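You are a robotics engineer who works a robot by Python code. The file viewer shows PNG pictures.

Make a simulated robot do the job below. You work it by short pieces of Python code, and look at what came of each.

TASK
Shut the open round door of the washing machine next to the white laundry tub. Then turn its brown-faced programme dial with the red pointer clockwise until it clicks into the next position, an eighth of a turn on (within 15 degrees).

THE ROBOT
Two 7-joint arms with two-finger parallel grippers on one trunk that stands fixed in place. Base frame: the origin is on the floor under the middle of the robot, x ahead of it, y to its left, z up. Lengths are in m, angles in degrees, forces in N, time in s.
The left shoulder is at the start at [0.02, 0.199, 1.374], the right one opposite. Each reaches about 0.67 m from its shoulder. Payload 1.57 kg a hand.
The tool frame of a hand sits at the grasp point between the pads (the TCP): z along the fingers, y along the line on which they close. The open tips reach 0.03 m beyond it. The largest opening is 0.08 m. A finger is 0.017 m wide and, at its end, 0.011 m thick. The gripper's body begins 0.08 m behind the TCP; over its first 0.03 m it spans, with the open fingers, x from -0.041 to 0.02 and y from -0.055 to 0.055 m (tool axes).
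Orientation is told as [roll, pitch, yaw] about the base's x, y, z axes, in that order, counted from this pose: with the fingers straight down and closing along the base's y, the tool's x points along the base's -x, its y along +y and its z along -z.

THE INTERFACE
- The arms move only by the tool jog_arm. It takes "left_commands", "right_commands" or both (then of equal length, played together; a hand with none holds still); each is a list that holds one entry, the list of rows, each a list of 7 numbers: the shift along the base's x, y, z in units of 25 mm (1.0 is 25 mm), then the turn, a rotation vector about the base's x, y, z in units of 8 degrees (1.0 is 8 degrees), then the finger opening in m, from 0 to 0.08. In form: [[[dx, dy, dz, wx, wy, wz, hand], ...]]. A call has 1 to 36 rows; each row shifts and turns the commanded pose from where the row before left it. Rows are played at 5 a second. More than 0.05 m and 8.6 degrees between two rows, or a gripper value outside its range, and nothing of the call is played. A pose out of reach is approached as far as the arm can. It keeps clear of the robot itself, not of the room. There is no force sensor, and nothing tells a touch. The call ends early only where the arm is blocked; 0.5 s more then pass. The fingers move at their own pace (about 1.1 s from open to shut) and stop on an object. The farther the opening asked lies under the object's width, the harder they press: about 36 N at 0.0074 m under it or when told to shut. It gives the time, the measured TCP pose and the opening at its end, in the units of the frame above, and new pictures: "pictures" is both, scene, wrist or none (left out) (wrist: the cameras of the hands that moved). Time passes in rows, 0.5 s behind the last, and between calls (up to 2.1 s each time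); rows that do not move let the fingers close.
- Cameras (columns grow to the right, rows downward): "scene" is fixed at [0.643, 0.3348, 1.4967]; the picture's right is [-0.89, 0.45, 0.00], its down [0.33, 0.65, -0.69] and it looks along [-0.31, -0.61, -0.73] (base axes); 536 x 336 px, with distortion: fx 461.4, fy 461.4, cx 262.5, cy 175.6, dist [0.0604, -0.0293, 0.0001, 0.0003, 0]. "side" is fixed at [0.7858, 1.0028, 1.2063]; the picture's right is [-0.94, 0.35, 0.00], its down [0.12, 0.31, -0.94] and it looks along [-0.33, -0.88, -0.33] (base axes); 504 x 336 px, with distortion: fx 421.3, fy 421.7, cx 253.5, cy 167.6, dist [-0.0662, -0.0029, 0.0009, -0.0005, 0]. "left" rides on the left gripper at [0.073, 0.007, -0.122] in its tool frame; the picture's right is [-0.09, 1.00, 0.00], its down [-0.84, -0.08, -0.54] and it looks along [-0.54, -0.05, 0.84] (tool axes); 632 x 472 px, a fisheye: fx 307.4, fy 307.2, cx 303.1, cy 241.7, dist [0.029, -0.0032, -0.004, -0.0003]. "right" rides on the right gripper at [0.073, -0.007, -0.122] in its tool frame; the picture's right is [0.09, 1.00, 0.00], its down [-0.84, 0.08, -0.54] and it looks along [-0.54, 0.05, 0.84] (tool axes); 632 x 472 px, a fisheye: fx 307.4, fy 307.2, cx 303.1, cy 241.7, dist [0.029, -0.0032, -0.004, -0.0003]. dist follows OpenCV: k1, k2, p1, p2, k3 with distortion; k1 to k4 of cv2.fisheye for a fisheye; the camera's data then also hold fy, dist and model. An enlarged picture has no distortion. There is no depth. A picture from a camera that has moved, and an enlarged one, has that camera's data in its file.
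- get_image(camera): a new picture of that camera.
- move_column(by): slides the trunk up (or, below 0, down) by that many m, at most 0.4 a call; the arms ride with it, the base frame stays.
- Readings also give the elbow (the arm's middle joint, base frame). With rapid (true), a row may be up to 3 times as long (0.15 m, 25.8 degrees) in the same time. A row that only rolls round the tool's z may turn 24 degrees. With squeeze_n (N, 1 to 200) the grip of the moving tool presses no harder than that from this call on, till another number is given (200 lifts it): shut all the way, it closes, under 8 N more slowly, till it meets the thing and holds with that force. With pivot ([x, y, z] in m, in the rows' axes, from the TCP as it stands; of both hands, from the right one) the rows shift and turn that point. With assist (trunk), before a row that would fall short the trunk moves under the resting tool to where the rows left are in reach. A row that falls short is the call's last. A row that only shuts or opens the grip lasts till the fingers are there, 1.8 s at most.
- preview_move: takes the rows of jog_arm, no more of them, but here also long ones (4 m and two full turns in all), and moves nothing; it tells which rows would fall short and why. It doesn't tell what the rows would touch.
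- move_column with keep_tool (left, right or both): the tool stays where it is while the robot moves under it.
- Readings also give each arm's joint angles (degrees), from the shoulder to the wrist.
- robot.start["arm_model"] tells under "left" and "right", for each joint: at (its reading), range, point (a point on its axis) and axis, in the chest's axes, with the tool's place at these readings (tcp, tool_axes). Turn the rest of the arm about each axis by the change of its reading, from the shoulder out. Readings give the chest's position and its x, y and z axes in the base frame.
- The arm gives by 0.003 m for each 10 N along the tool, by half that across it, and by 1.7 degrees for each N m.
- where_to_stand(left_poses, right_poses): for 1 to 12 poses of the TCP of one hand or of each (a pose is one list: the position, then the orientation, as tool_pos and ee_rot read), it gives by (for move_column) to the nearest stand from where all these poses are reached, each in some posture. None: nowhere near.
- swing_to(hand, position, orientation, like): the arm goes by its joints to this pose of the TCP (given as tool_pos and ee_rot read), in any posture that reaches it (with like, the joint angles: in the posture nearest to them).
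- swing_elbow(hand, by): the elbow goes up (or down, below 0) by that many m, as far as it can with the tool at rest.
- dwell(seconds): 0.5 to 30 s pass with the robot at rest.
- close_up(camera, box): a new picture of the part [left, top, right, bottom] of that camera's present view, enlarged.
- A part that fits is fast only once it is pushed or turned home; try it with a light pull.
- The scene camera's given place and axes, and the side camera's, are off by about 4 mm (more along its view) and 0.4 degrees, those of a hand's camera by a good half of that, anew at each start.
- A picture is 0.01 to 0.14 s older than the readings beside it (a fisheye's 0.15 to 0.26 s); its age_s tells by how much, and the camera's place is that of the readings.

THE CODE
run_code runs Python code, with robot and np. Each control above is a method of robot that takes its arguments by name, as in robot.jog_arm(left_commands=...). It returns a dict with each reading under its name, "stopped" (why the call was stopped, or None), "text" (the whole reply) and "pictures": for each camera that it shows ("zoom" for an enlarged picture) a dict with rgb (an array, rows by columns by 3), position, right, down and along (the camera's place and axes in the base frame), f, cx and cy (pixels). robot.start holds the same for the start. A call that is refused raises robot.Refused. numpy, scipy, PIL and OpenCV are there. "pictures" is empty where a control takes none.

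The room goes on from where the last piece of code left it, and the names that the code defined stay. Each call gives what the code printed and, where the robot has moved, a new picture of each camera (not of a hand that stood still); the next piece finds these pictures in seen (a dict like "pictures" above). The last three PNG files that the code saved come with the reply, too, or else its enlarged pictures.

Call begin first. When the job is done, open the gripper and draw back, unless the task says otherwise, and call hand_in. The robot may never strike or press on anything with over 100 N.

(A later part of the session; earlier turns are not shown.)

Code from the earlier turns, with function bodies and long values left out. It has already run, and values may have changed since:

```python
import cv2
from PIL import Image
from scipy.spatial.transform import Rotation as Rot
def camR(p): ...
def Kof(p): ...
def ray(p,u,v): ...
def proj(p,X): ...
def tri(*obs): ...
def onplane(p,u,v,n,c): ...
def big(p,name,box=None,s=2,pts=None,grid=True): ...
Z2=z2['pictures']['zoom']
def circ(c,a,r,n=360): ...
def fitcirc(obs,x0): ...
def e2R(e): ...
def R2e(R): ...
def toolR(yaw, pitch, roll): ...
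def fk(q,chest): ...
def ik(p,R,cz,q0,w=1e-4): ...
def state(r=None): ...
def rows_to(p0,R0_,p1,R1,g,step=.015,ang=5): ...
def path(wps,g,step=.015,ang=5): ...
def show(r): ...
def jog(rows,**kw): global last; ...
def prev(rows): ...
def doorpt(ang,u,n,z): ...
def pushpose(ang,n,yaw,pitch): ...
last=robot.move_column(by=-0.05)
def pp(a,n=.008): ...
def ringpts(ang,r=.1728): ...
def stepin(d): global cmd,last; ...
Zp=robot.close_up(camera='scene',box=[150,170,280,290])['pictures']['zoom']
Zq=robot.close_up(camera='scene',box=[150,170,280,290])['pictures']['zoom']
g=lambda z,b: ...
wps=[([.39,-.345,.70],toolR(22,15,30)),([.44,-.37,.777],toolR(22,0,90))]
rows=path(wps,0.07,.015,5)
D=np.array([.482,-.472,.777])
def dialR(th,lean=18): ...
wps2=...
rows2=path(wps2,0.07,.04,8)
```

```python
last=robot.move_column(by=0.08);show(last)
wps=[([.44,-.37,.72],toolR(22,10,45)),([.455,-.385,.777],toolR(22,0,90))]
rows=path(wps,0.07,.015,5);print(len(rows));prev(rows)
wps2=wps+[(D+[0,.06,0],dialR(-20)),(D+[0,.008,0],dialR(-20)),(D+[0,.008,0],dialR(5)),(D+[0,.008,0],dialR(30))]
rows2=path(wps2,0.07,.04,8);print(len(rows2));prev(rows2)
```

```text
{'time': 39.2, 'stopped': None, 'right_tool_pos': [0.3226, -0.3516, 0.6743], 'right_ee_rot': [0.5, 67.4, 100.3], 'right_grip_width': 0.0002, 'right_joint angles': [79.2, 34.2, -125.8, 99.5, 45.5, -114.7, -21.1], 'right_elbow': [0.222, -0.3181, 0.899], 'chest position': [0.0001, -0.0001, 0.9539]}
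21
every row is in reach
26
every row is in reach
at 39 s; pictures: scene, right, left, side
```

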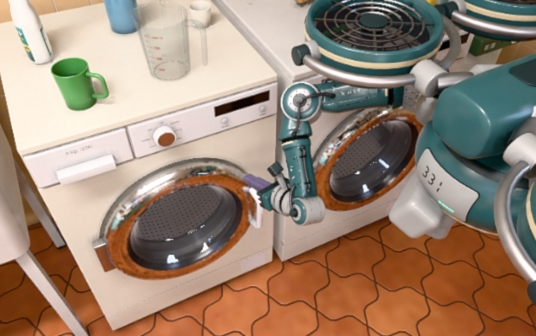

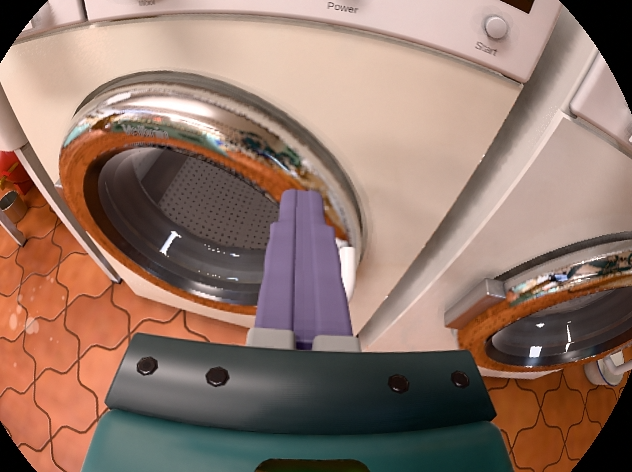

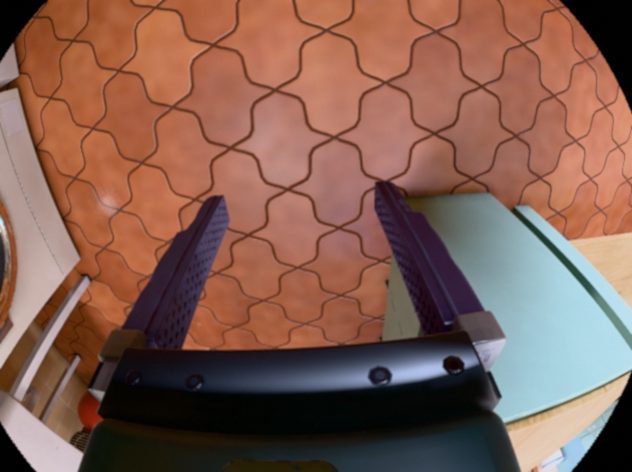

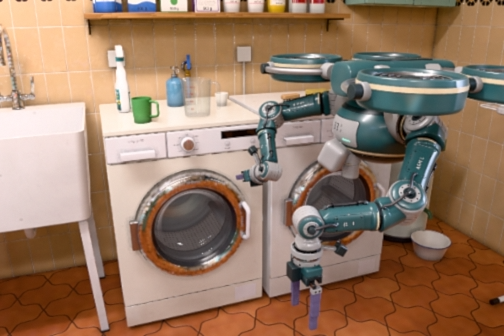

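```python
We=seen['right']
r=jog(path([wps[0]],0.08,.015,5));V0=robot.get_image(camera='right')['pictures']['right']
def zoomat(cam,pic,X,h=45):
    u,v=proj(pic,X)[0];W,Hh=pic['rgb'].shape[1],pic['rgb'].shape[0]
    b=[int(max(0,u-h)),int(max(0,v-h)),int(min(W,u+h)),int(min(Hh,v+h))]
    return robot.close_up(camera=cam,box=b)['pictures']['zoom']
ZV0=zoomat('right',V0,D+[0,-.01,0],70)
r=jog(path([wps[1]],0.08,.015,5));V1=robot.get_image(camera='right')['pictures']['right']
ZV1=zoomat('right',V1,D+[0,-.01,0],80)
big(ZV0,'a.png',s=1,pts=proj(ZV0,D));big(ZV1,'b.png',s=1,pts=proj(ZV1,D))
```

```text
{'time': 41.8, 'stopped': None, 'right_tool_pos': [0.4393, -0.3715, 0.7229], 'right_ee_rot': [76.1, 44.6, -167.6], 'right_grip_width': 0.0798, 'right_joint angles': [84.6, 25.6, -132.6, 76.9, 33.8, -102.3, -84.3], 'right_elbow': [0.2409, -0.2851, 0.9101], 'chest position': [-0.0005, 0.0, 0.9495]}
{'time': 44.4, 'stopped': None, 'right_tool_pos': [0.4567, -0.3847, 0.773], 'right_ee_rot': [90.4, -0.4, -158.5], 'right_grip_width': 0.0798, 'right_joint angles': [86.4, 25.4, -133.1, 72.6, 27.7, -106.1, -134.9], 'right_elbow': [0.2439, -0.2838, 0.9207], 'chest position': [-0.0003, 0.0006, 0.9524]}
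at 44 s; pictures: scene, right, side, a.png, b.png
```

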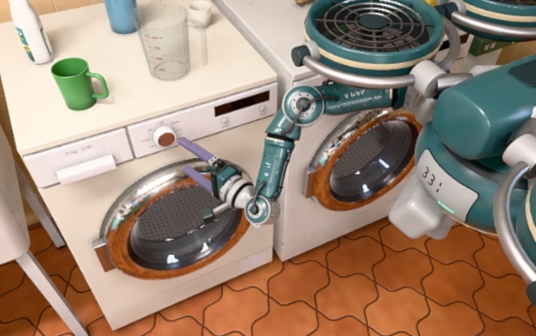

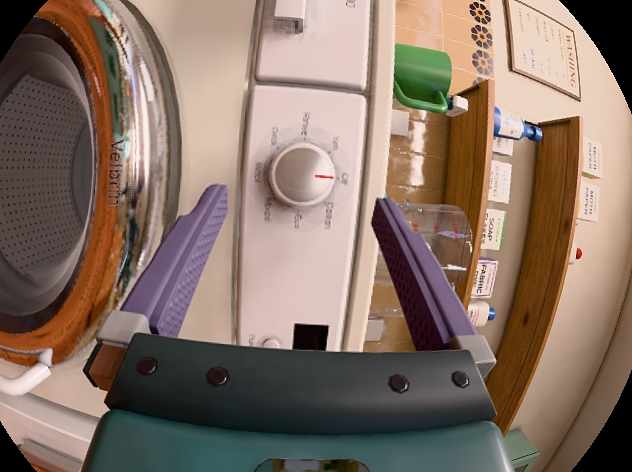

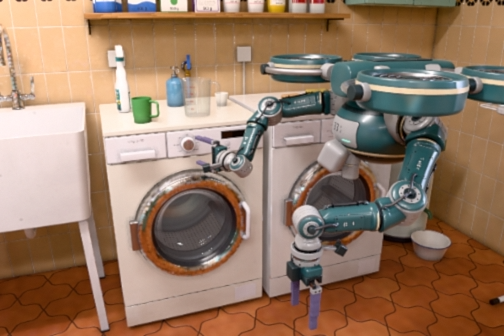

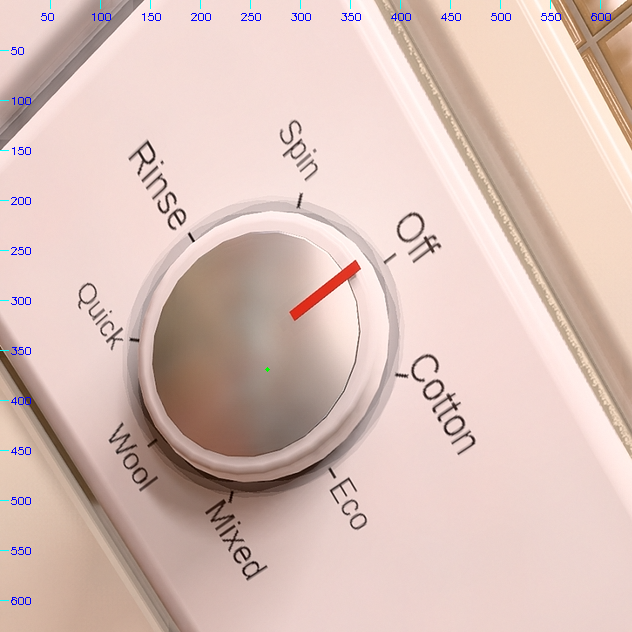

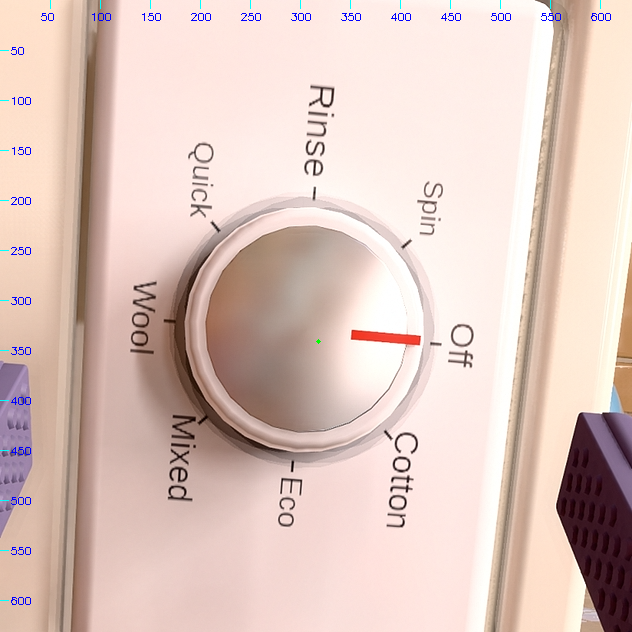

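```python
r=jog(path([([.385,-.41,.777],toolR(30,0,90))],0.08,.012,4));robot.dwell(seconds=.5);V2=robot.get_image(camera='right')['pictures']['right']
ZV2=zoomat('right',V2,D+[0,-.01,0],70)
big(ZV2,'a.png',s=1,pts=proj(ZV2,D))
print(ZV0['position'],ZV1['position'],ZV2['position'])
print(tri((ZV0,256,344),(ZV1,306,328.5)),tri((ZV0,256,344),(ZV1,306,328.5),(Z2,274,188)))
```

```text
{'time': 46.2, 'stopped': None, 'right_tool_pos': [0.3856, -0.4085, 0.7795], 'right_ee_rot': [89.5, 0.3, -149.6], 'right_grip_width': 0.0798, 'right_joint angles': [95.6, 45.2, -142.0, 109.4, 14.8, -115.0, -126.5], 'right_elbow': [0.2012, -0.3567, 0.9428], 'chest position': [-0.001, 0.0002, 0.9481]}
[ 0.4498 -0.2458  0.7889] [ 0.479  -0.2451  0.766 ] [ 0.3861 -0.2685  0.7722]
(array([ 0.4852, -0.4661,  0.776 ]), [0.0021, 0.0021]) (array([ 0.4838, -0.4708,  0.7767]), [0.0034, 0.0023, 0.0039])
at 47 s; pictures: scene, right, side, a.png
```

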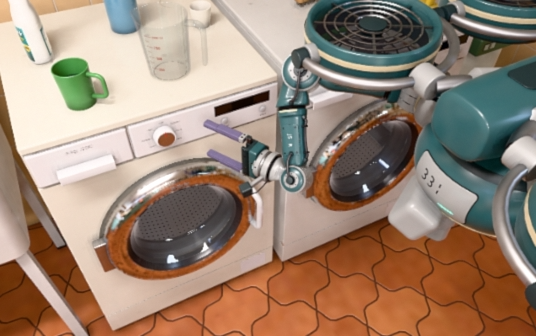

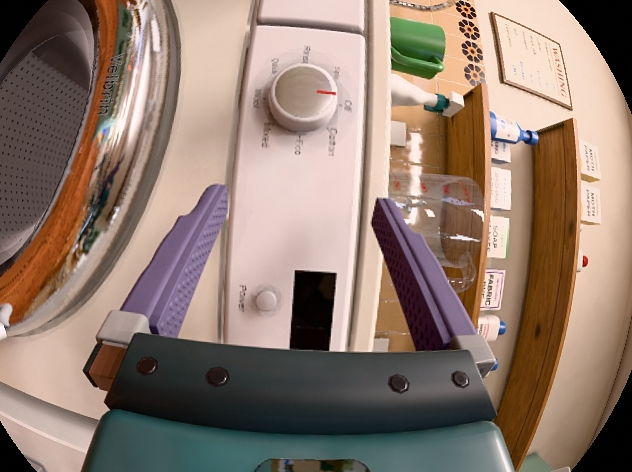

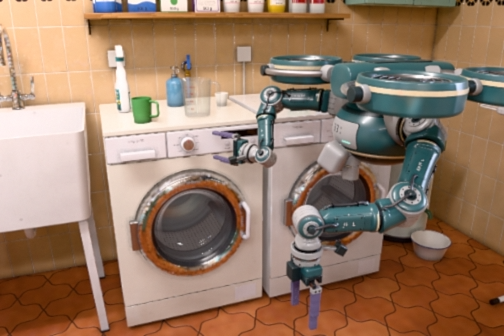

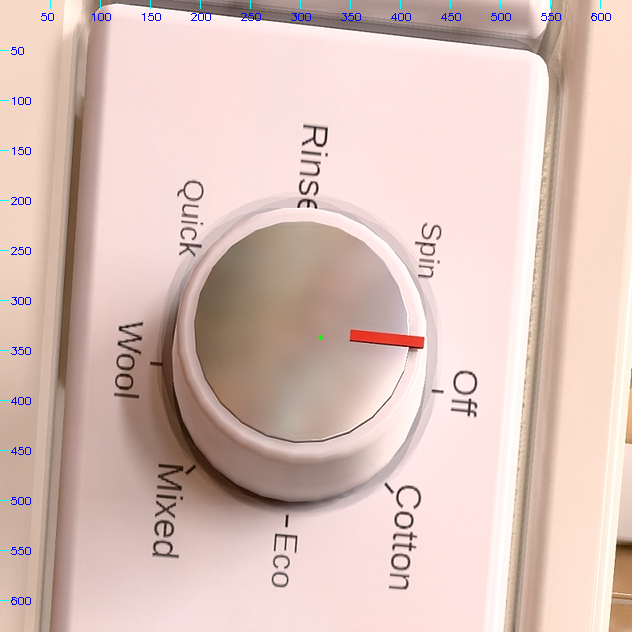

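```python
F,e=tri((ZV0,256,344),(ZV1,306,328.5),(ZV2,302,331));print('face',F,e)
print('face12',tri((ZV1,306,328.5),(ZV2,302,331)))
T={}
for n,o in dict(off=((390,258),(436,344),(438,391)),wool=((152,443),(169,321),(156,364)),eco=((332,473),(292,467),(287,521)),cotton=((402,375),(389,436),(389,487))).items():
    T[n],e=tri((ZV0,*o[0]),(ZV1,*o[1]),(ZV2,*o[2]));print(n,T[n],e,tri((ZV1,*o[1]),(ZV2,*o[2]))[0])
print('mid',(T['off']+T['wool'])/2)
for y in (F[1]-.003,T['off'][1]):
    print(y,np.linalg.norm(onplane(ZV1,186,320,[0,1,0],y)-onplane(ZV1,424,338,[0,1,0],y)))
print('ptr',onplane(ZV1,352,334.5,[0,1,0],F[1]),onplane(ZV1,420,340.5,[0,1,0],F[1]))
print('power',tri((V2,266,299),(V1,272,344)), 'start',onplane(We,497,27,[0,1,0],-.493))
```

```text
face [ 0.4861 -0.4781  0.7752] [0.003, 0.0018, 0.0016]
face12 (array([ 0.4842, -0.475 ,  0.7741]), [0.0005, 0.0005])
off [ 0.486  -0.4975  0.8049] [0.0028, 0.0019, 0.0015] [ 0.484  -0.4946  0.8038]
wool [ 0.4855 -0.4965  0.745 ] [0.0028, 0.0019, 0.0015] [ 0.4835 -0.4936  0.7447]
eco [ 0.4556 -0.4968  0.7749] [0.0028, 0.0018, 0.0015] [ 0.4541 -0.4937  0.7742]
cotton [ 0.4646 -0.4966  0.7962] [0.0028, 0.0018, 0.0017] [ 0.4629 -0.4935  0.7951]
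mid [ 0.4857 -0.497   0.775 ]
-0.48106690471833957 0.049825371045296246
-0.4975373501704937 0.053303172548496314
ptr [ 0.484  -0.4781  0.7843] [ 0.4841 -0.4781  0.7984]
power (array([ 0.3313, -0.4948,  0.7593]), [0.0016, 0.0016]) start [ 0.2257 -0.493   0.7611]
at 47 s; pictures: none, as the robot has not moved
```

```python
G=np.array([.484,-.483,.7745]);LEAN=16
def dpose(th,back=0.):
    R=dialR(th,LEAN);return G-R[:,2]*.0235+[0,back,0],R
wps=[dpose(-20,.045),dpose(-20,.025)]
prev(path(wps+[dpose(-20),dpose(0),dpose(15),dpose(32)],.07,.02,5))
r=jog(path(wps,.07,.01,3));print(wps[-1][0],R2e(wps[-1][1]))
robot.dwell(seconds=.5);V3=robot.get_image(camera='right')['pictures']['right']
ZV3=zoomat('right',V3,G,110)
big(ZV3,'a.png',s=1,pts=proj(ZV3,[[.484,-.475,.7745]]))
Zt=robot.close_up(camera='scene',box=[130,105,230,185])['pictures']['zoom'];big(Zt,'b.png',s=1)
```

```text
every row is in reach
{'time': 49.5, 'stopped': None, 'right_tool_pos': [0.4759, -0.4368, 0.7765], 'right_ee_rot': [84.7, -19.3, -163.2], 'right_grip_width': 0.07, 'right_joint angles': [85.8, 25.3, -131.2, 54.7, 33.4, -93.0, -162.5], 'right_elbow': [0.2418, -0.2817, 0.9151], 'chest position': [-0.0005, -0.0011, 0.9492]}
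[ 0.4779 -0.4354  0.7767] [  84.271   -19.1942 -163.0305]
at 50 s; pictures: scene, right, side, a.png, b.png
```

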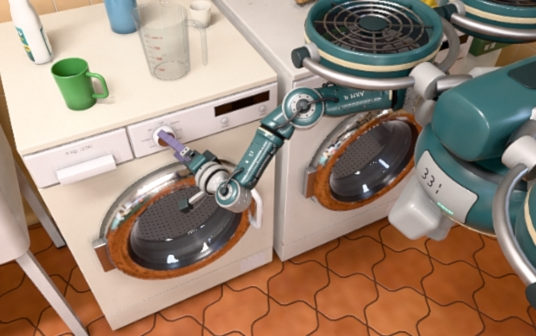

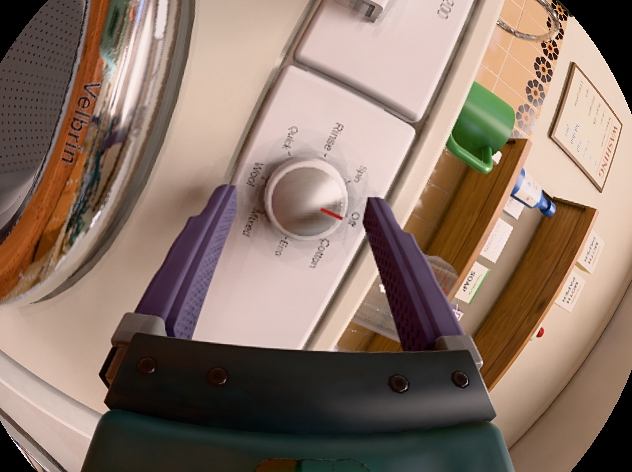

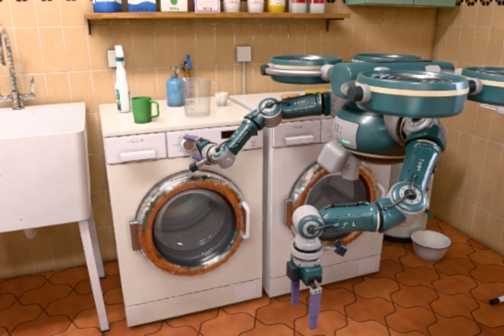

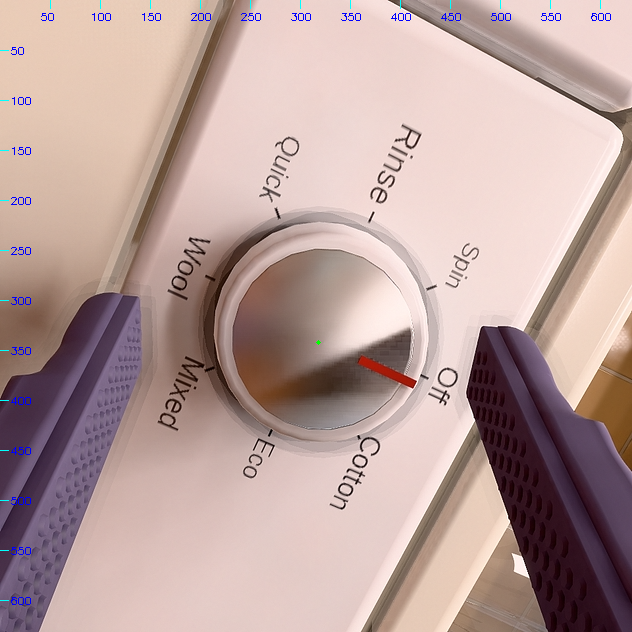

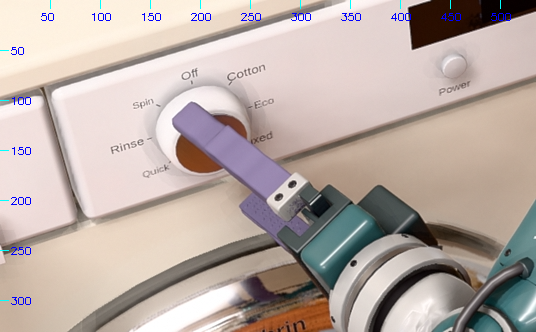

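```python
rr=robot.dwell(seconds=.5);last=rr
p,R=state()
for sx,sy,uv in ((1,-1,(140,295)),(-1,-1,(141,358)),(1,1,(481,326)),(-1,1,(467,392))):
    X=p+R@np.array([sx*.0085,sy*.035,.03]);Y=onplane(ZV3,*uv,R[:,2],R[:,2]@p+.03)
    print(proj(ZV3,X),uv,R.T@(Y-p))
Fc=onplane(ZV3,322,339.5,[0,1,0],-.475);print(Fc,R.T@(Fc-p))
print(tri((ZV1,306,328.5),(ZV2,302,331),(ZV3,322,339.5)))
print('eco',tri((ZV1,292,467),(ZV2,287,521),(ZV3,269,433)),'wool',tri((ZV1,169,321),(ZV2,156,364),(ZV3,210,278)))
print(np.linalg.norm(onplane(ZV3,210,278,[0,1,0],-.494)-onplane(ZV3,425,377,[0,1,0],-.494)),np.linalg.norm(onplane(ZV3,371,217,[0,1,0],-.494)-onplane(ZV3,269,433,[0,1,0],-.494)))
print(np.linalg.norm(onplane(ZV1,169,321,[0,1,0],-.494)-onplane(ZV1,436,344,[0,1,0],-.494)),np.linalg.norm(onplane(ZV1,314,193,[0,1,0],-.494)-onplane(ZV1,292,467,[0,1,0],-.494)))
```

```text
[[151.7498 299.5295]] (140, 295) [ 0.0093 -0.0374  0.03  ]
[[153.4169 372.8666]] (141, 358) [-0.0051 -0.0376  0.03  ]
[[487.6283 327.7208]] (481, 326) [0.0088 0.0335 0.03  ]
[[471.4698 398.1101]] (467, 392) [-0.0071  0.0337  0.03  ]
[ 0.4849 -0.475   0.775 ] [-0.0018  0.0012  0.0395]
(array([ 0.4845, -0.4756,  0.7744]), [0.0003, 0.0008, 0.0007])
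eco (array([ 0.4543, -0.4946,  0.7745]), [0.0005, 0.0009, 0.0006]) wool (array([ 0.484, -0.495,  0.745]), [0.0005, 0.0011, 0.001])
0.05896789009991072 0.059168225293810155
0.059031692948616994 0.05914530361440094
at 51 s; pictures: scene, side
```

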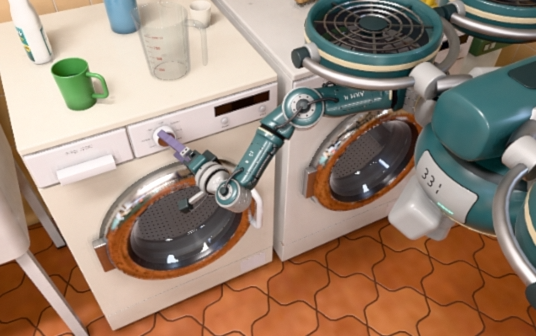

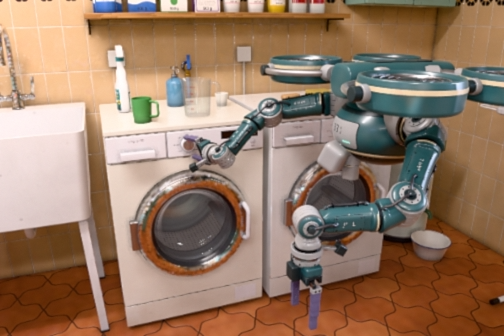

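```python
G=np.array([.484,-.4835,.777])
r=jog(path([dpose(-20,.012),dpose(-20)],.07,.004,3));print(dpose(-20)[0])
robot.dwell(seconds=.5);V4=robot.get_image(camera='right')['pictures']['right']
ZV4=zoomat('right',V4,G,110)
big(ZV4,'a.png',s=1)
Zt=robot.close_up(camera='scene',box=[130,105,230,185])['pictures']['zoom'];big(Zt,'b.png',s=1)
```

```text
{'time': 52.6, 'stopped': None, 'right_tool_pos': [0.4784, -0.4613, 0.7791], 'right_ee_rot': [83.9, -19.3, -163.1], 'right_grip_width': 0.07, 'right_joint angles': [86.2, 27.9, -131.2, 52.6, 32.6, -88.7, -164.1], 'right_elbow': [0.2402, -0.2928, 0.9178], 'chest position': [-0.0005, -0.001, 0.9492]}
[ 0.4779 -0.4609  0.7792]
at 53 s; pictures: scene, right, side, a.png, b.png
```

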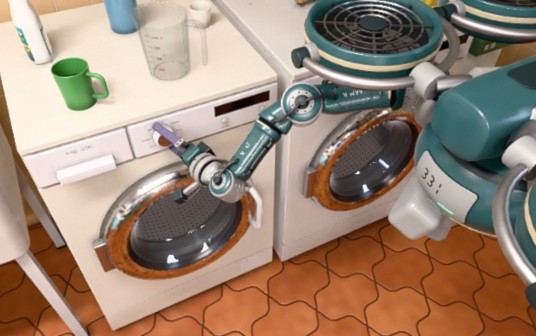

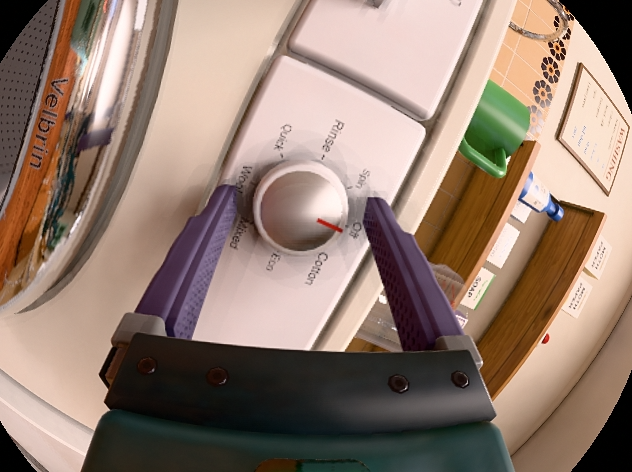

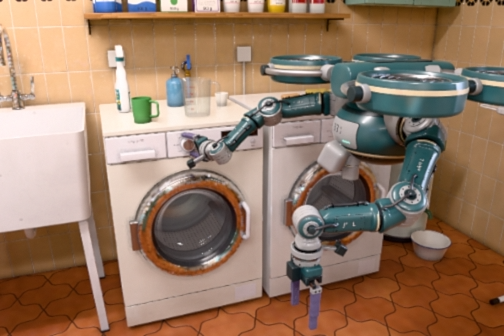

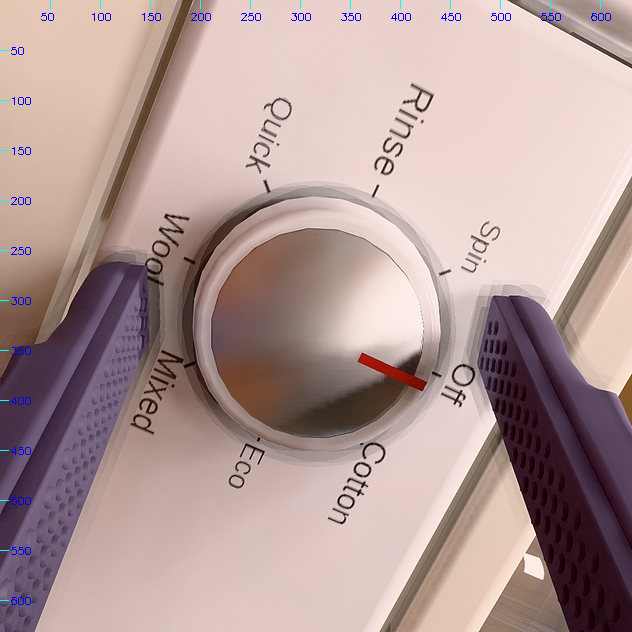

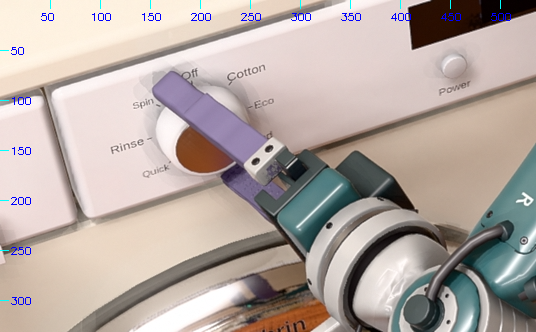

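```python
r=jog([[0,0,0,0,0,0,0.]]*3,squeeze_n=20)
p,R=state()
piv=[float(a) for a in (G-dpose(-20)[0])];print(piv)
turn=lambda deg,n:[[0,0,0,0,-deg/n/8,0,0.]]*n
try: print(robot.preview_move(right_commands=[turn(48,16)],pivot=piv)['text'])
except Exception as ex: print(ex)
V5=robot.get_image(camera='right')['pictures']['right'];ZV5=zoomat('right',V5,G,110);big(ZV5,'a.png',s=1)
```

```text
{'time': 55.1, 'stopped': None, 'right_tool_pos': [0.4782, -0.4614, 0.7789], 'right_ee_rot': [84.0, -19.1, -163.0], 'right_grip_width': 0.0511, 'right_joint angles': [86.2, 27.9, -131.2, 52.7, 32.7, -88.7, -164.1], 'right_elbow': [0.2417, -0.2918, 0.9154], 'chest position': [-0.0005, -0.001, 0.9492]}
[0.0060868381479430855, -0.022589649854550475, -0.002215427906647305]
every row is in reach
at 55 s; pictures: scene, right, side, a.png
```

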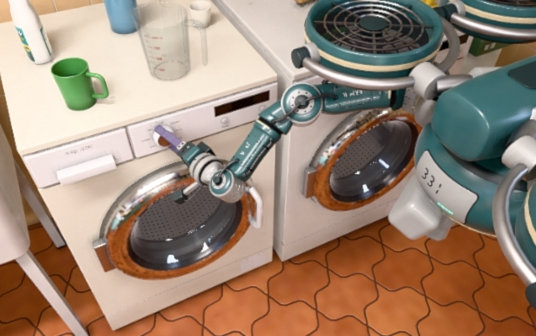

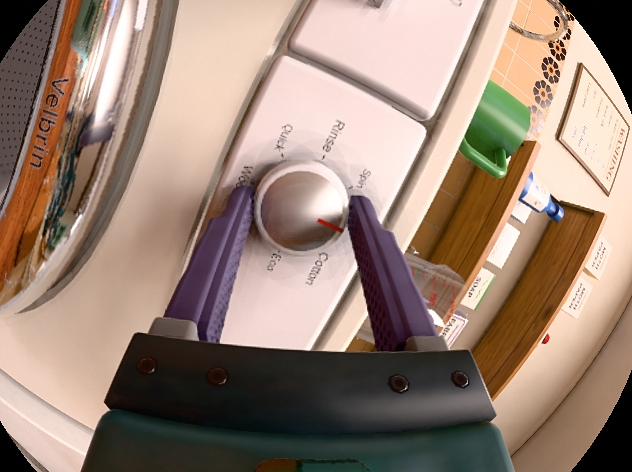

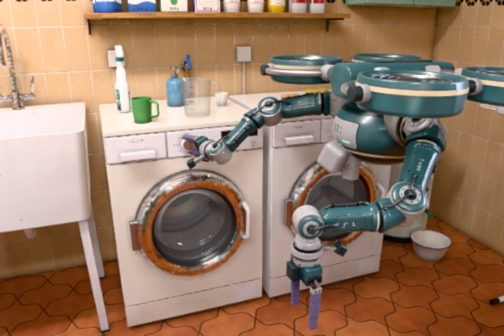

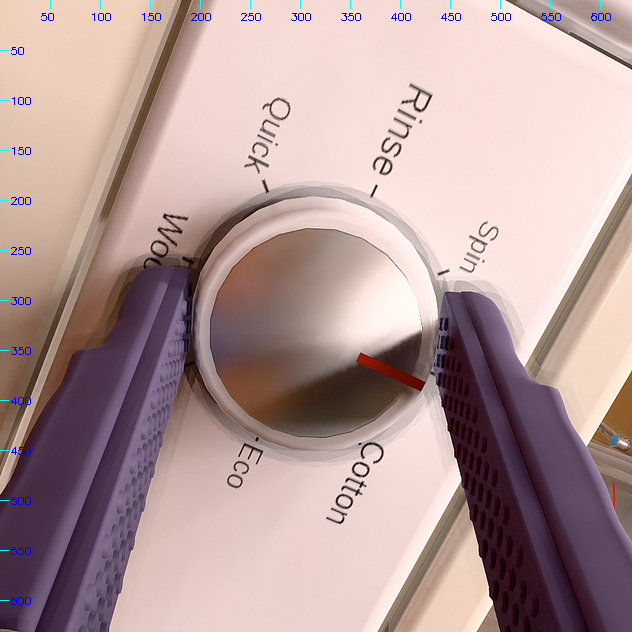

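```python
def ptr_angle(z,y=-.4755):
    im=z['rgb'].astype(int);m=((im[...,0]>130)&(im[...,0]>2.6*im[...,1])&(im[...,0]>2.6*im[...,2])).astype(np.uint8)
    n,lab,st,cen=cv2.connectedComponentsWithStats(m);c=proj(z,[.484,-.475,.776])[0]
    ok=[i for i in range(1,n) if st[i,4]>30 and np.linalg.norm(cen[i]-c)<150]
    i=max(ok,key=lambda i:st[i,4]);vv,uu=np.nonzero(lab==i)
    P=np.array([onplane(z,u,v,[0,1,0],y) for u,v in zip(uu,vv)])[:,[0,2]]
    mu=P.mean(0);d=np.linalg.svd(P-mu,full_matrices=False)[2][0]
    if d@(mu-[.484,.776])<0:d=-d
    return round(float(np.degrees(np.arctan2(-d[0],d[1]))),1),int(st[i,4])
print([ptr_angle(z) for z in (ZV1,ZV3,ZV4,ZV5)])
r=jog(turn(30,12),pivot=piv);print(dpose(10)[0],R2e(dpose(10)[1]))
V6=robot.get_image(camera='right')['pictures']['right'];ZV6=zoomat('right',V6,G,110);big(ZV6,'a.png',s=1);print(ptr_angle(ZV6))
```

```text
[(-0.3, 584), (0.0, 483), (-0.3, 417), (-5.9, 115)]
{'time': 57.9, 'stopped': None, 'right_tool_pos': [0.4777, -0.462, 0.7745], 'right_ee_rot': [92.5, 9.9, -163.6], 'right_grip_width': 0.0511, 'right_joint angles': [78.9, 25.5, -128.2, 45.5, 23.0, -90.5, -133.2], 'right_elbow': [0.2367, -0.2854, 0.8882], 'chest position': [-0.0004, -0.0011, 0.9492]}
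[ 0.4776 -0.4609  0.7759] [  92.7825    9.6089 -163.7661]
(29.9, 521)
at 58 s; pictures: scene, right, side, a.png
```

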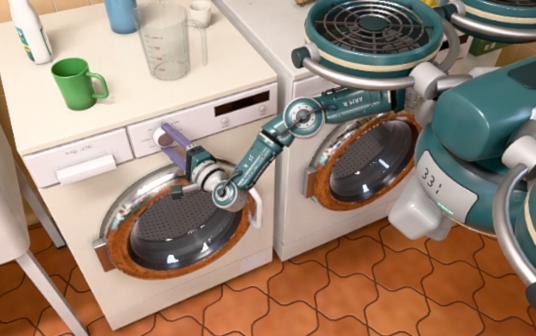

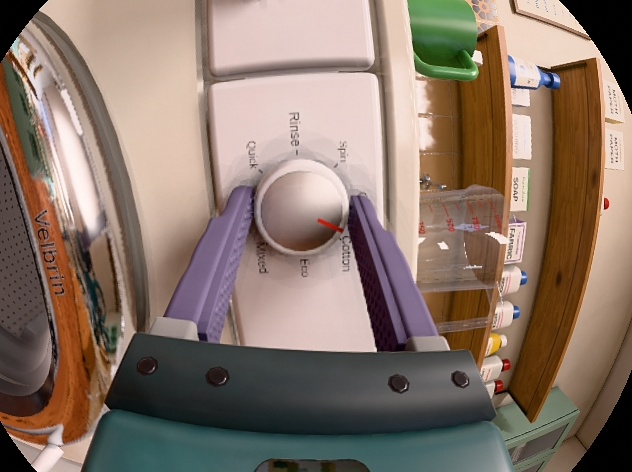

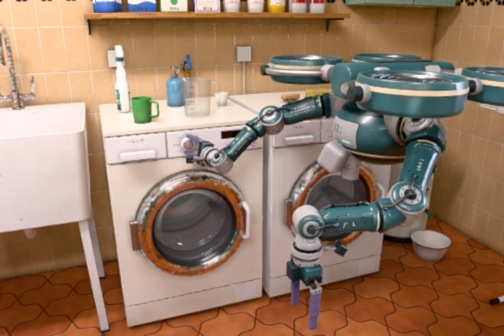

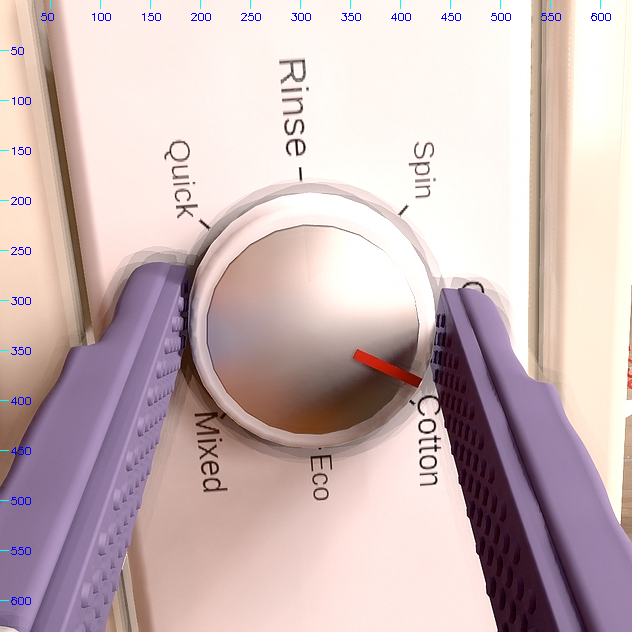

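```python
piv=[float(a) for a in (G-dpose(10)[0])]
r=jog(turn(15,6),pivot=piv);print(dpose(25)[0],R2e(dpose(25)[1]))
V7=robot.get_image(camera='right')['pictures']['right'];ZV7=zoomat('right',V7,G,110);big(ZV7,'a.png',s=1);print(ptr_angle(ZV7))
```

```text
{'time': 59.6, 'stopped': None, 'right_tool_pos': [0.4797, -0.4615, 0.7725], 'right_ee_rot': [97.2, 24.2, -162.3], 'right_grip_width': 0.0511, 'right_joint angles': [72.9, 20.3, -126.0, 32.1, 19.8, -88.0, -119.9], 'right_elbow': [0.2383, -0.2631, 0.8692], 'chest position': [-0.0009, -0.0011, 0.9493]}
[ 0.4781 -0.4609  0.7743] [  97.3242   23.9693 -162.4432]
(45.2, 630)
at 60 s; pictures: scene, right, side, a.png
```

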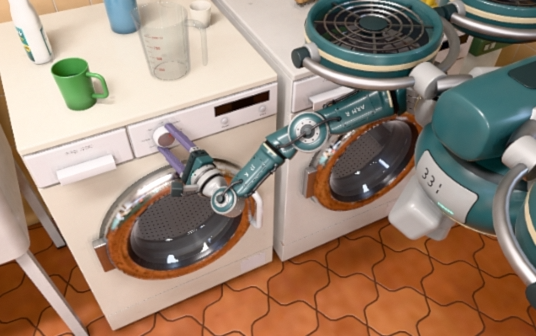

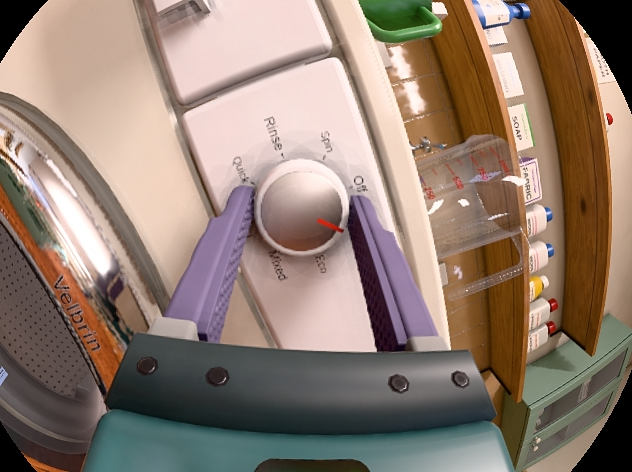

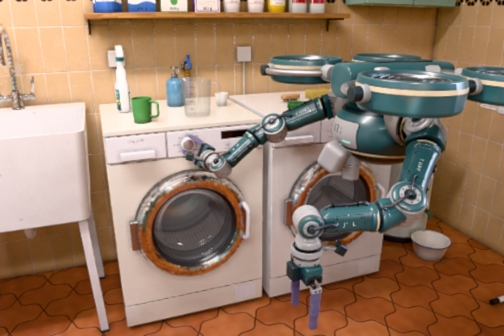

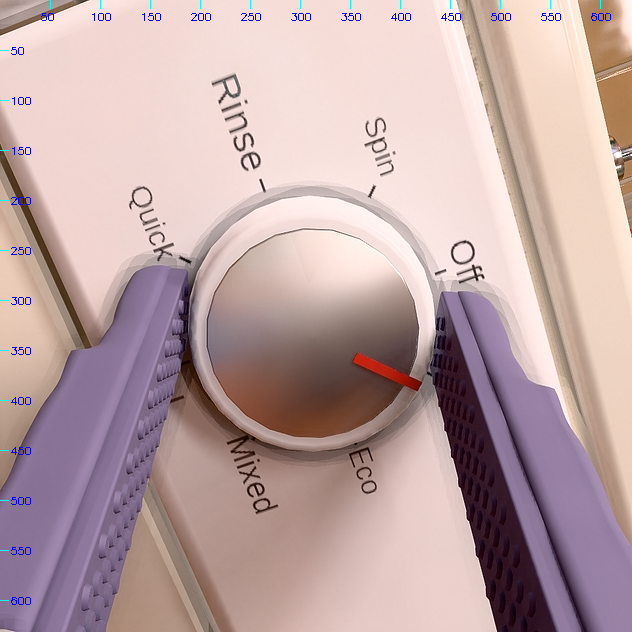

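```python
r=jog([[0,0,0,0,0,0,.08]]*3)
p,R=state()
rows=path([(p-R[:,2]*.05,R),([.45,-.375,.777],toolR(22,0,90))],.08,.008,3);prev(rows)
r=jog(rows)
robot.dwell(seconds=2)
V8=robot.get_image(camera='right')['pictures']['right'];ZV8=zoomat('right',V8,G,80);big(ZV8,'a.png',s=1);print(ptr_angle(ZV8))
Zq2=robot.close_up(camera='scene',box=[150,170,280,290])['pictures']['zoom']
Zc3=robot.close_up(camera='side',box=[100,100,400,300])['pictures']['zoom'];big(Zc3,'b.png',s=2)
```

```text
{'time': 60.7, 'stopped': None, 'right_tool_pos': [0.4797, -0.4615, 0.7725], 'right_ee_rot': [97.2, 24.2, -162.3], 'right_grip_width': 0.0799, 'right_joint angles': [73.1, 20.6, -126.0, 32.7, 19.8, -88.3, -119.8], 'right_elbow': [0.2387, -0.2618, 0.8656], 'chest position': [-0.0005, -0.001, 0.9492]}
every row is in reach
{'time': 64.4, 'stopped': None, 'right_tool_pos': [0.4487, -0.3754, 0.7782], 'right_ee_rot': [90.2, -0.1, -158.3], 'right_grip_width': 0.0799, 'right_joint angles': [86.1, 27.8, -128.3, 77.9, 24.0, -110.9, -136.9], 'right_elbow': [0.2414, -0.2937, 0.9173], 'chest position': [-0.0005, -0.001, 0.9492]}
(45.3, 572)
at 66 s; pictures: scene, right, side, a.png, b.png
```

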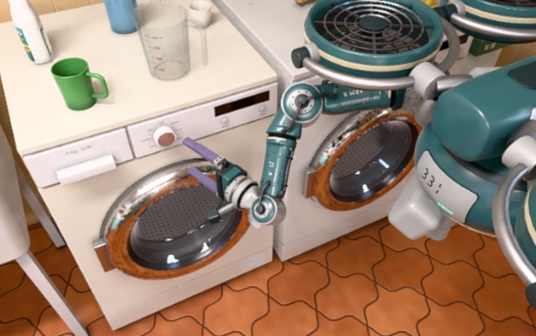

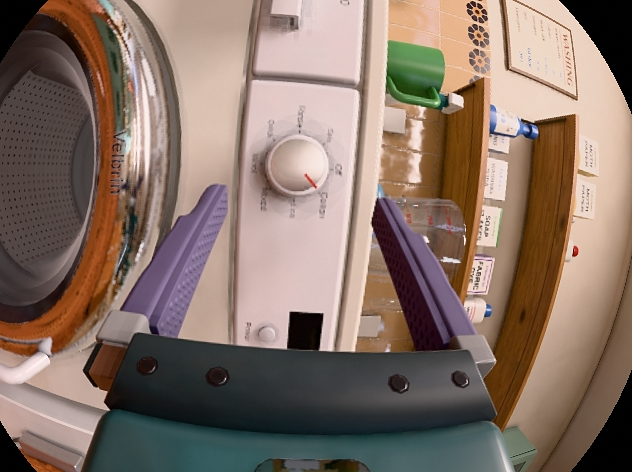

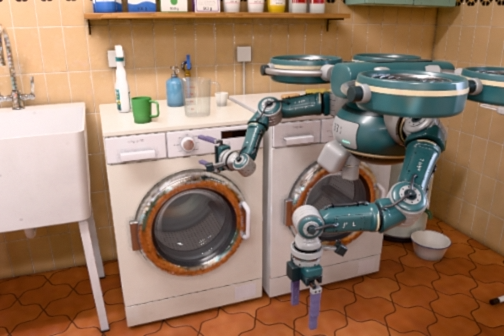

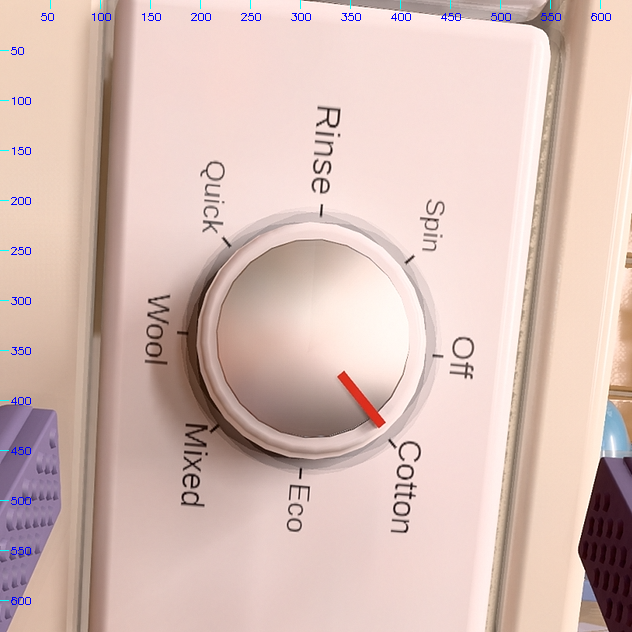

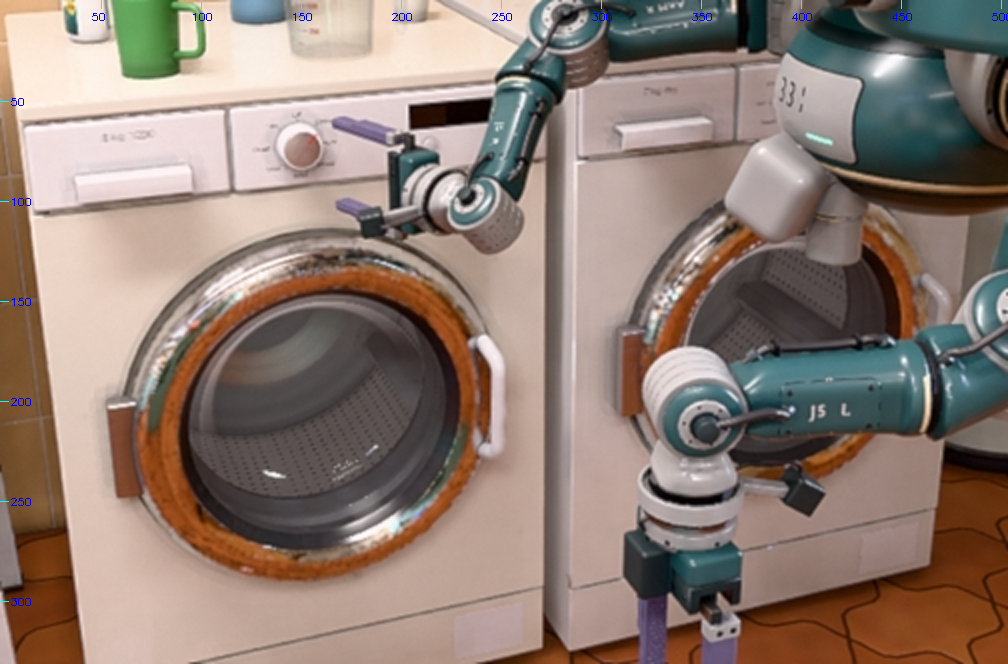

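```python
rows=path([([.42,-.30,.76],toolR(18,30,45)),([.38,-.27,.72],toolR(15,50,0))],.08,.015,5);prev(rows)
r=jog(rows)
last=robot.move_column(by=0.35);show(last)
Rv=e2R([0,0,0])
rows=path([([.30,-.33,1.02],toolR(15,75,-40)),([.27,-.40,1.02],Rv)],.08,.015,5);print(len(rows));prev(rows)
```

```text
every row is in reach
{'time': 71.2, 'stopped': None, 'right_tool_pos': [0.3812, -0.2681, 0.7194], 'right_ee_rot': [-0.2, 40.5, 104.8], 'right_grip_width': 0.0799, 'right_joint angles': [91.9, 34.7, -108.7, 99.0, 62.9, -103.8, -39.7], 'right_elbow': [0.2314, -0.3125, 0.9463], 'chest position': [-0.0006, -0.001, 0.9488]}
{'time': 76.0, 'stopped': None, 'right_tool_pos': [0.3805, -0.2677, 1.0686], 'right_ee_rot': [0.0, 40.5, 105.0], 'right_grip_width': 0.0799, 'right_joint angles': [92.6, 34.5, -109.2, 99.1, 63.5, -103.6, -39.6], 'right_elbow': [0.2324, -0.312, 1.2991], 'chest position': [0.0007, 0.0007, 1.2976]}
24
every row is in reach
at 76 s; pictures: scene, right, left, side
```

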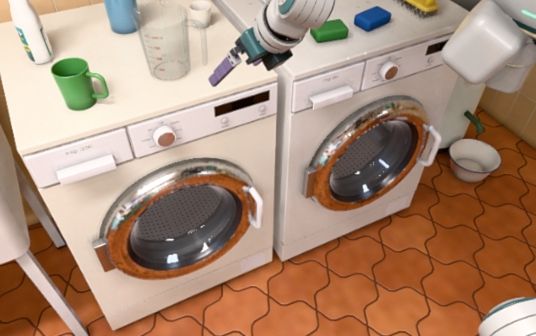

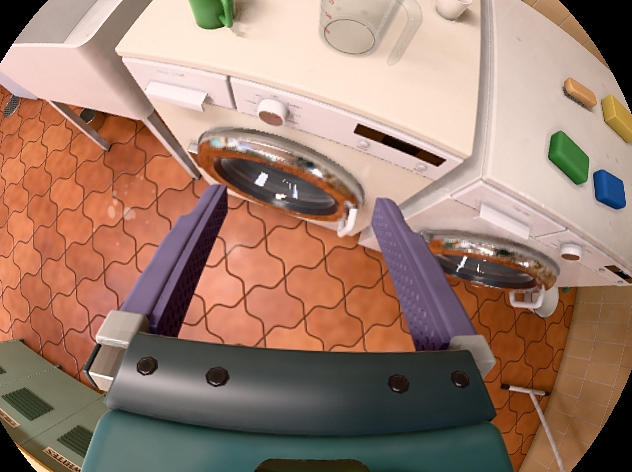

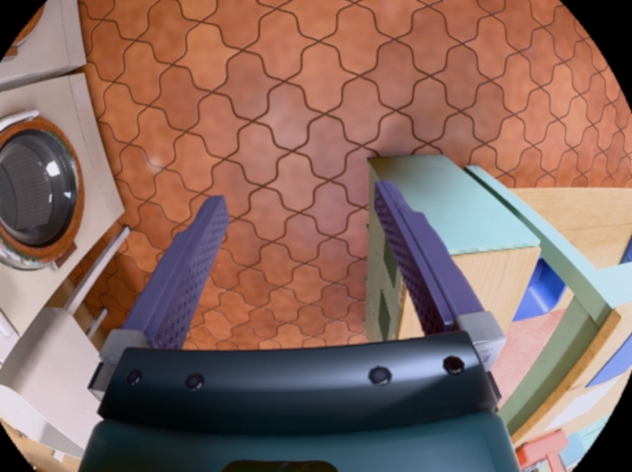

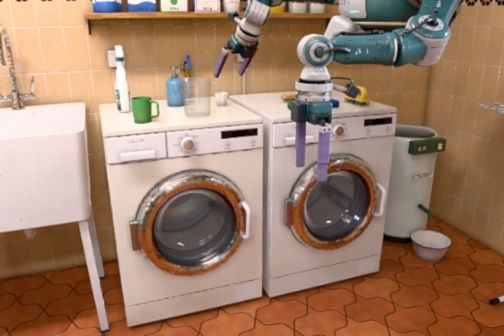

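```python
Zd=robot.close_up(camera='right',box=[170,100,390,260])['pictures']['zoom']
big(Zd,'a.png',s=2,pts=proj(Zd,ringpts(0)))
Zq2=robot.close_up(camera='scene',box=[150,170,280,290])['pictures']['zoom']
print('door shift px vs pressed',cv2.phaseCorrelate(g(Zp,[90,130,330,300]),g(Zq2,[90,130,330,300])))
Zf=robot.close_up(camera='scene',box=[120,100,210,170])['pictures']['zoom'];big(Zf,'b.png',s=1,grid=False)
Zg=robot.close_up(camera='scene',box=[90,60,460,300])['pictures']['zoom'];big(Zg,'c.png',s=2,grid=False)
```

```text
door shift px vs pressed ((0.009695673884749567, 0.00998648460362972), 0.7961252206343191)
at 76 s; pictures: a.png, b.png, c.png
```

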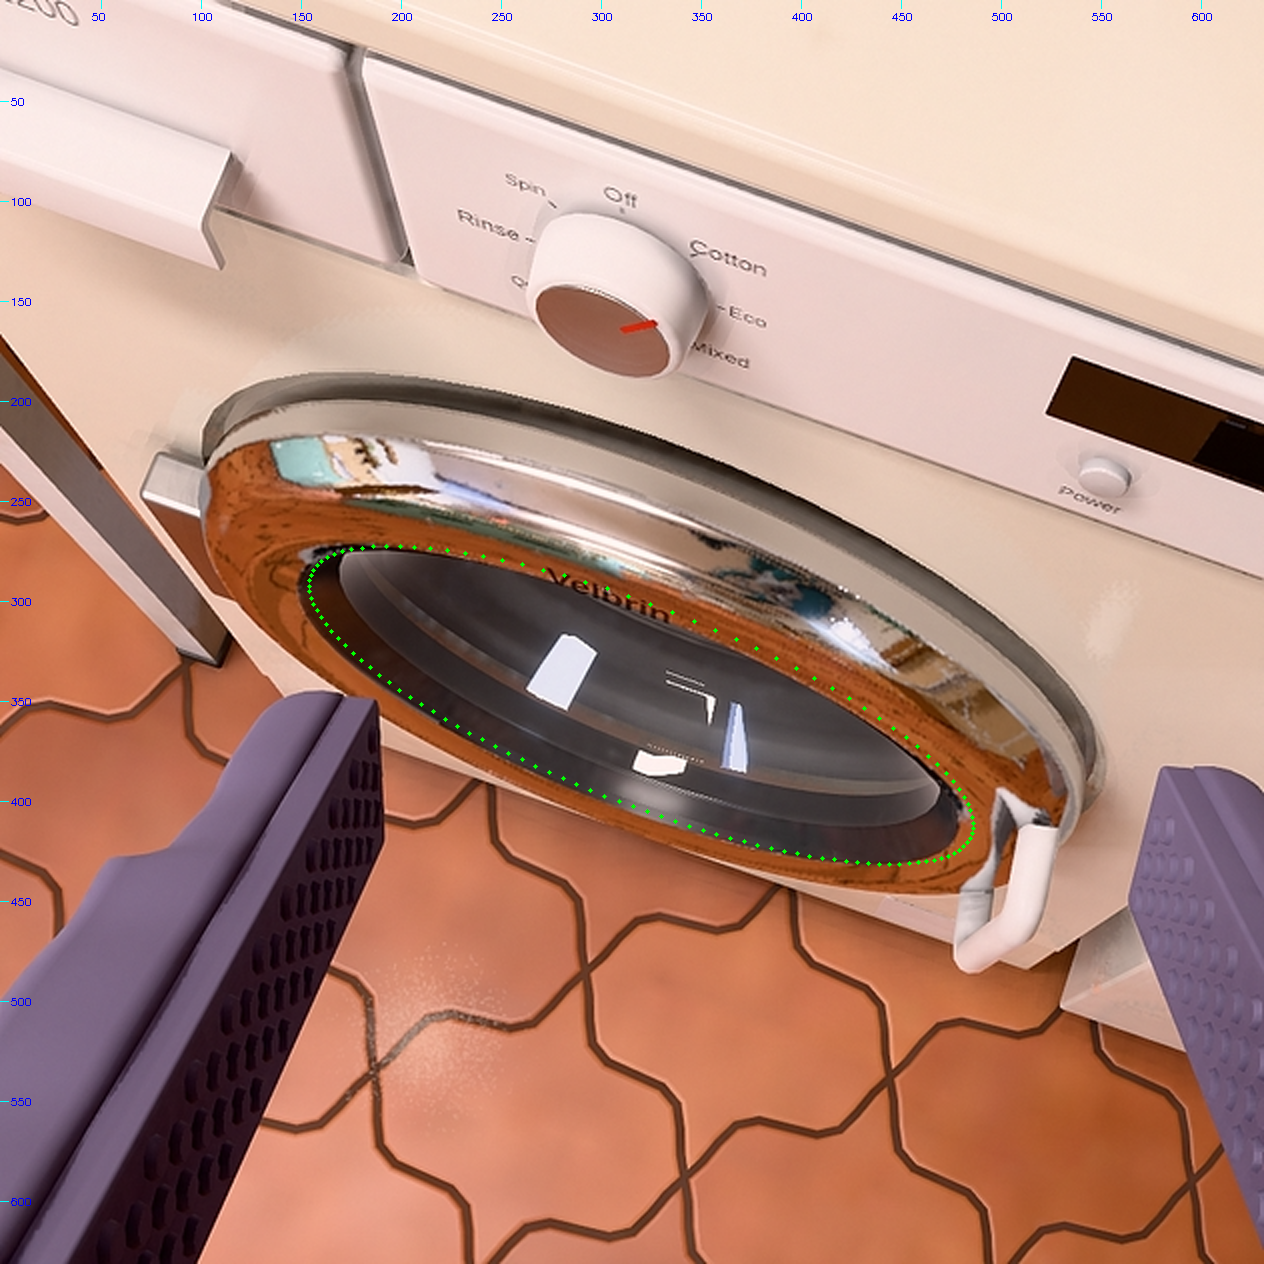

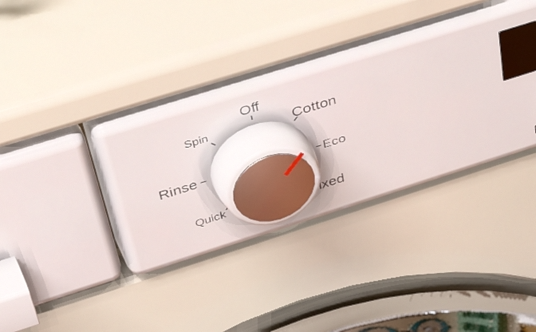

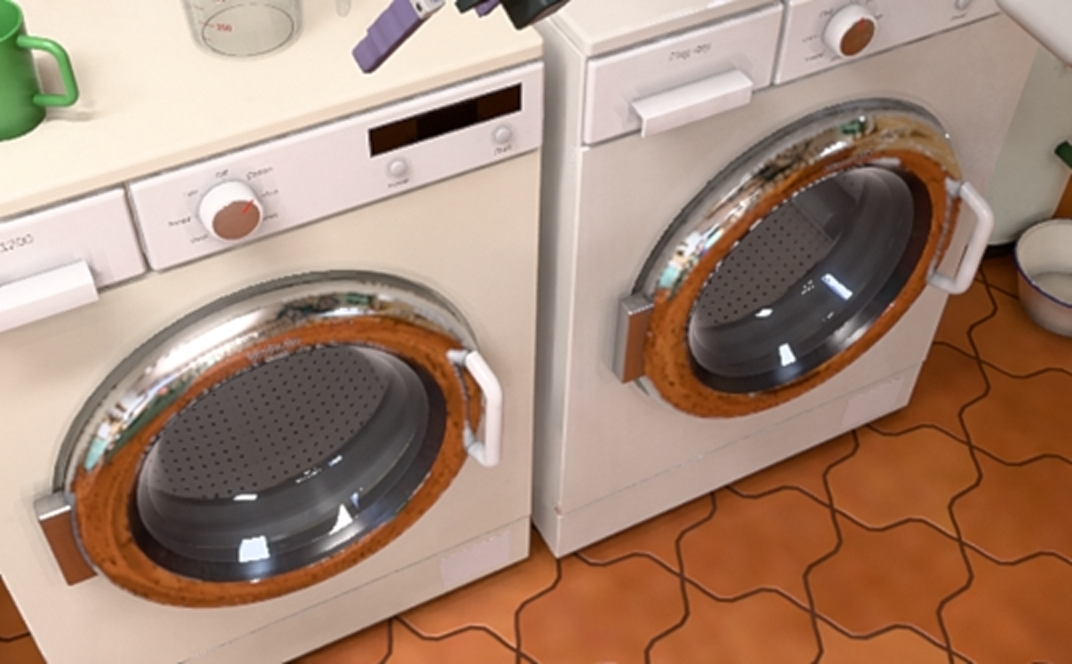

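Request:
hand_in()

```text
Handed in.
```

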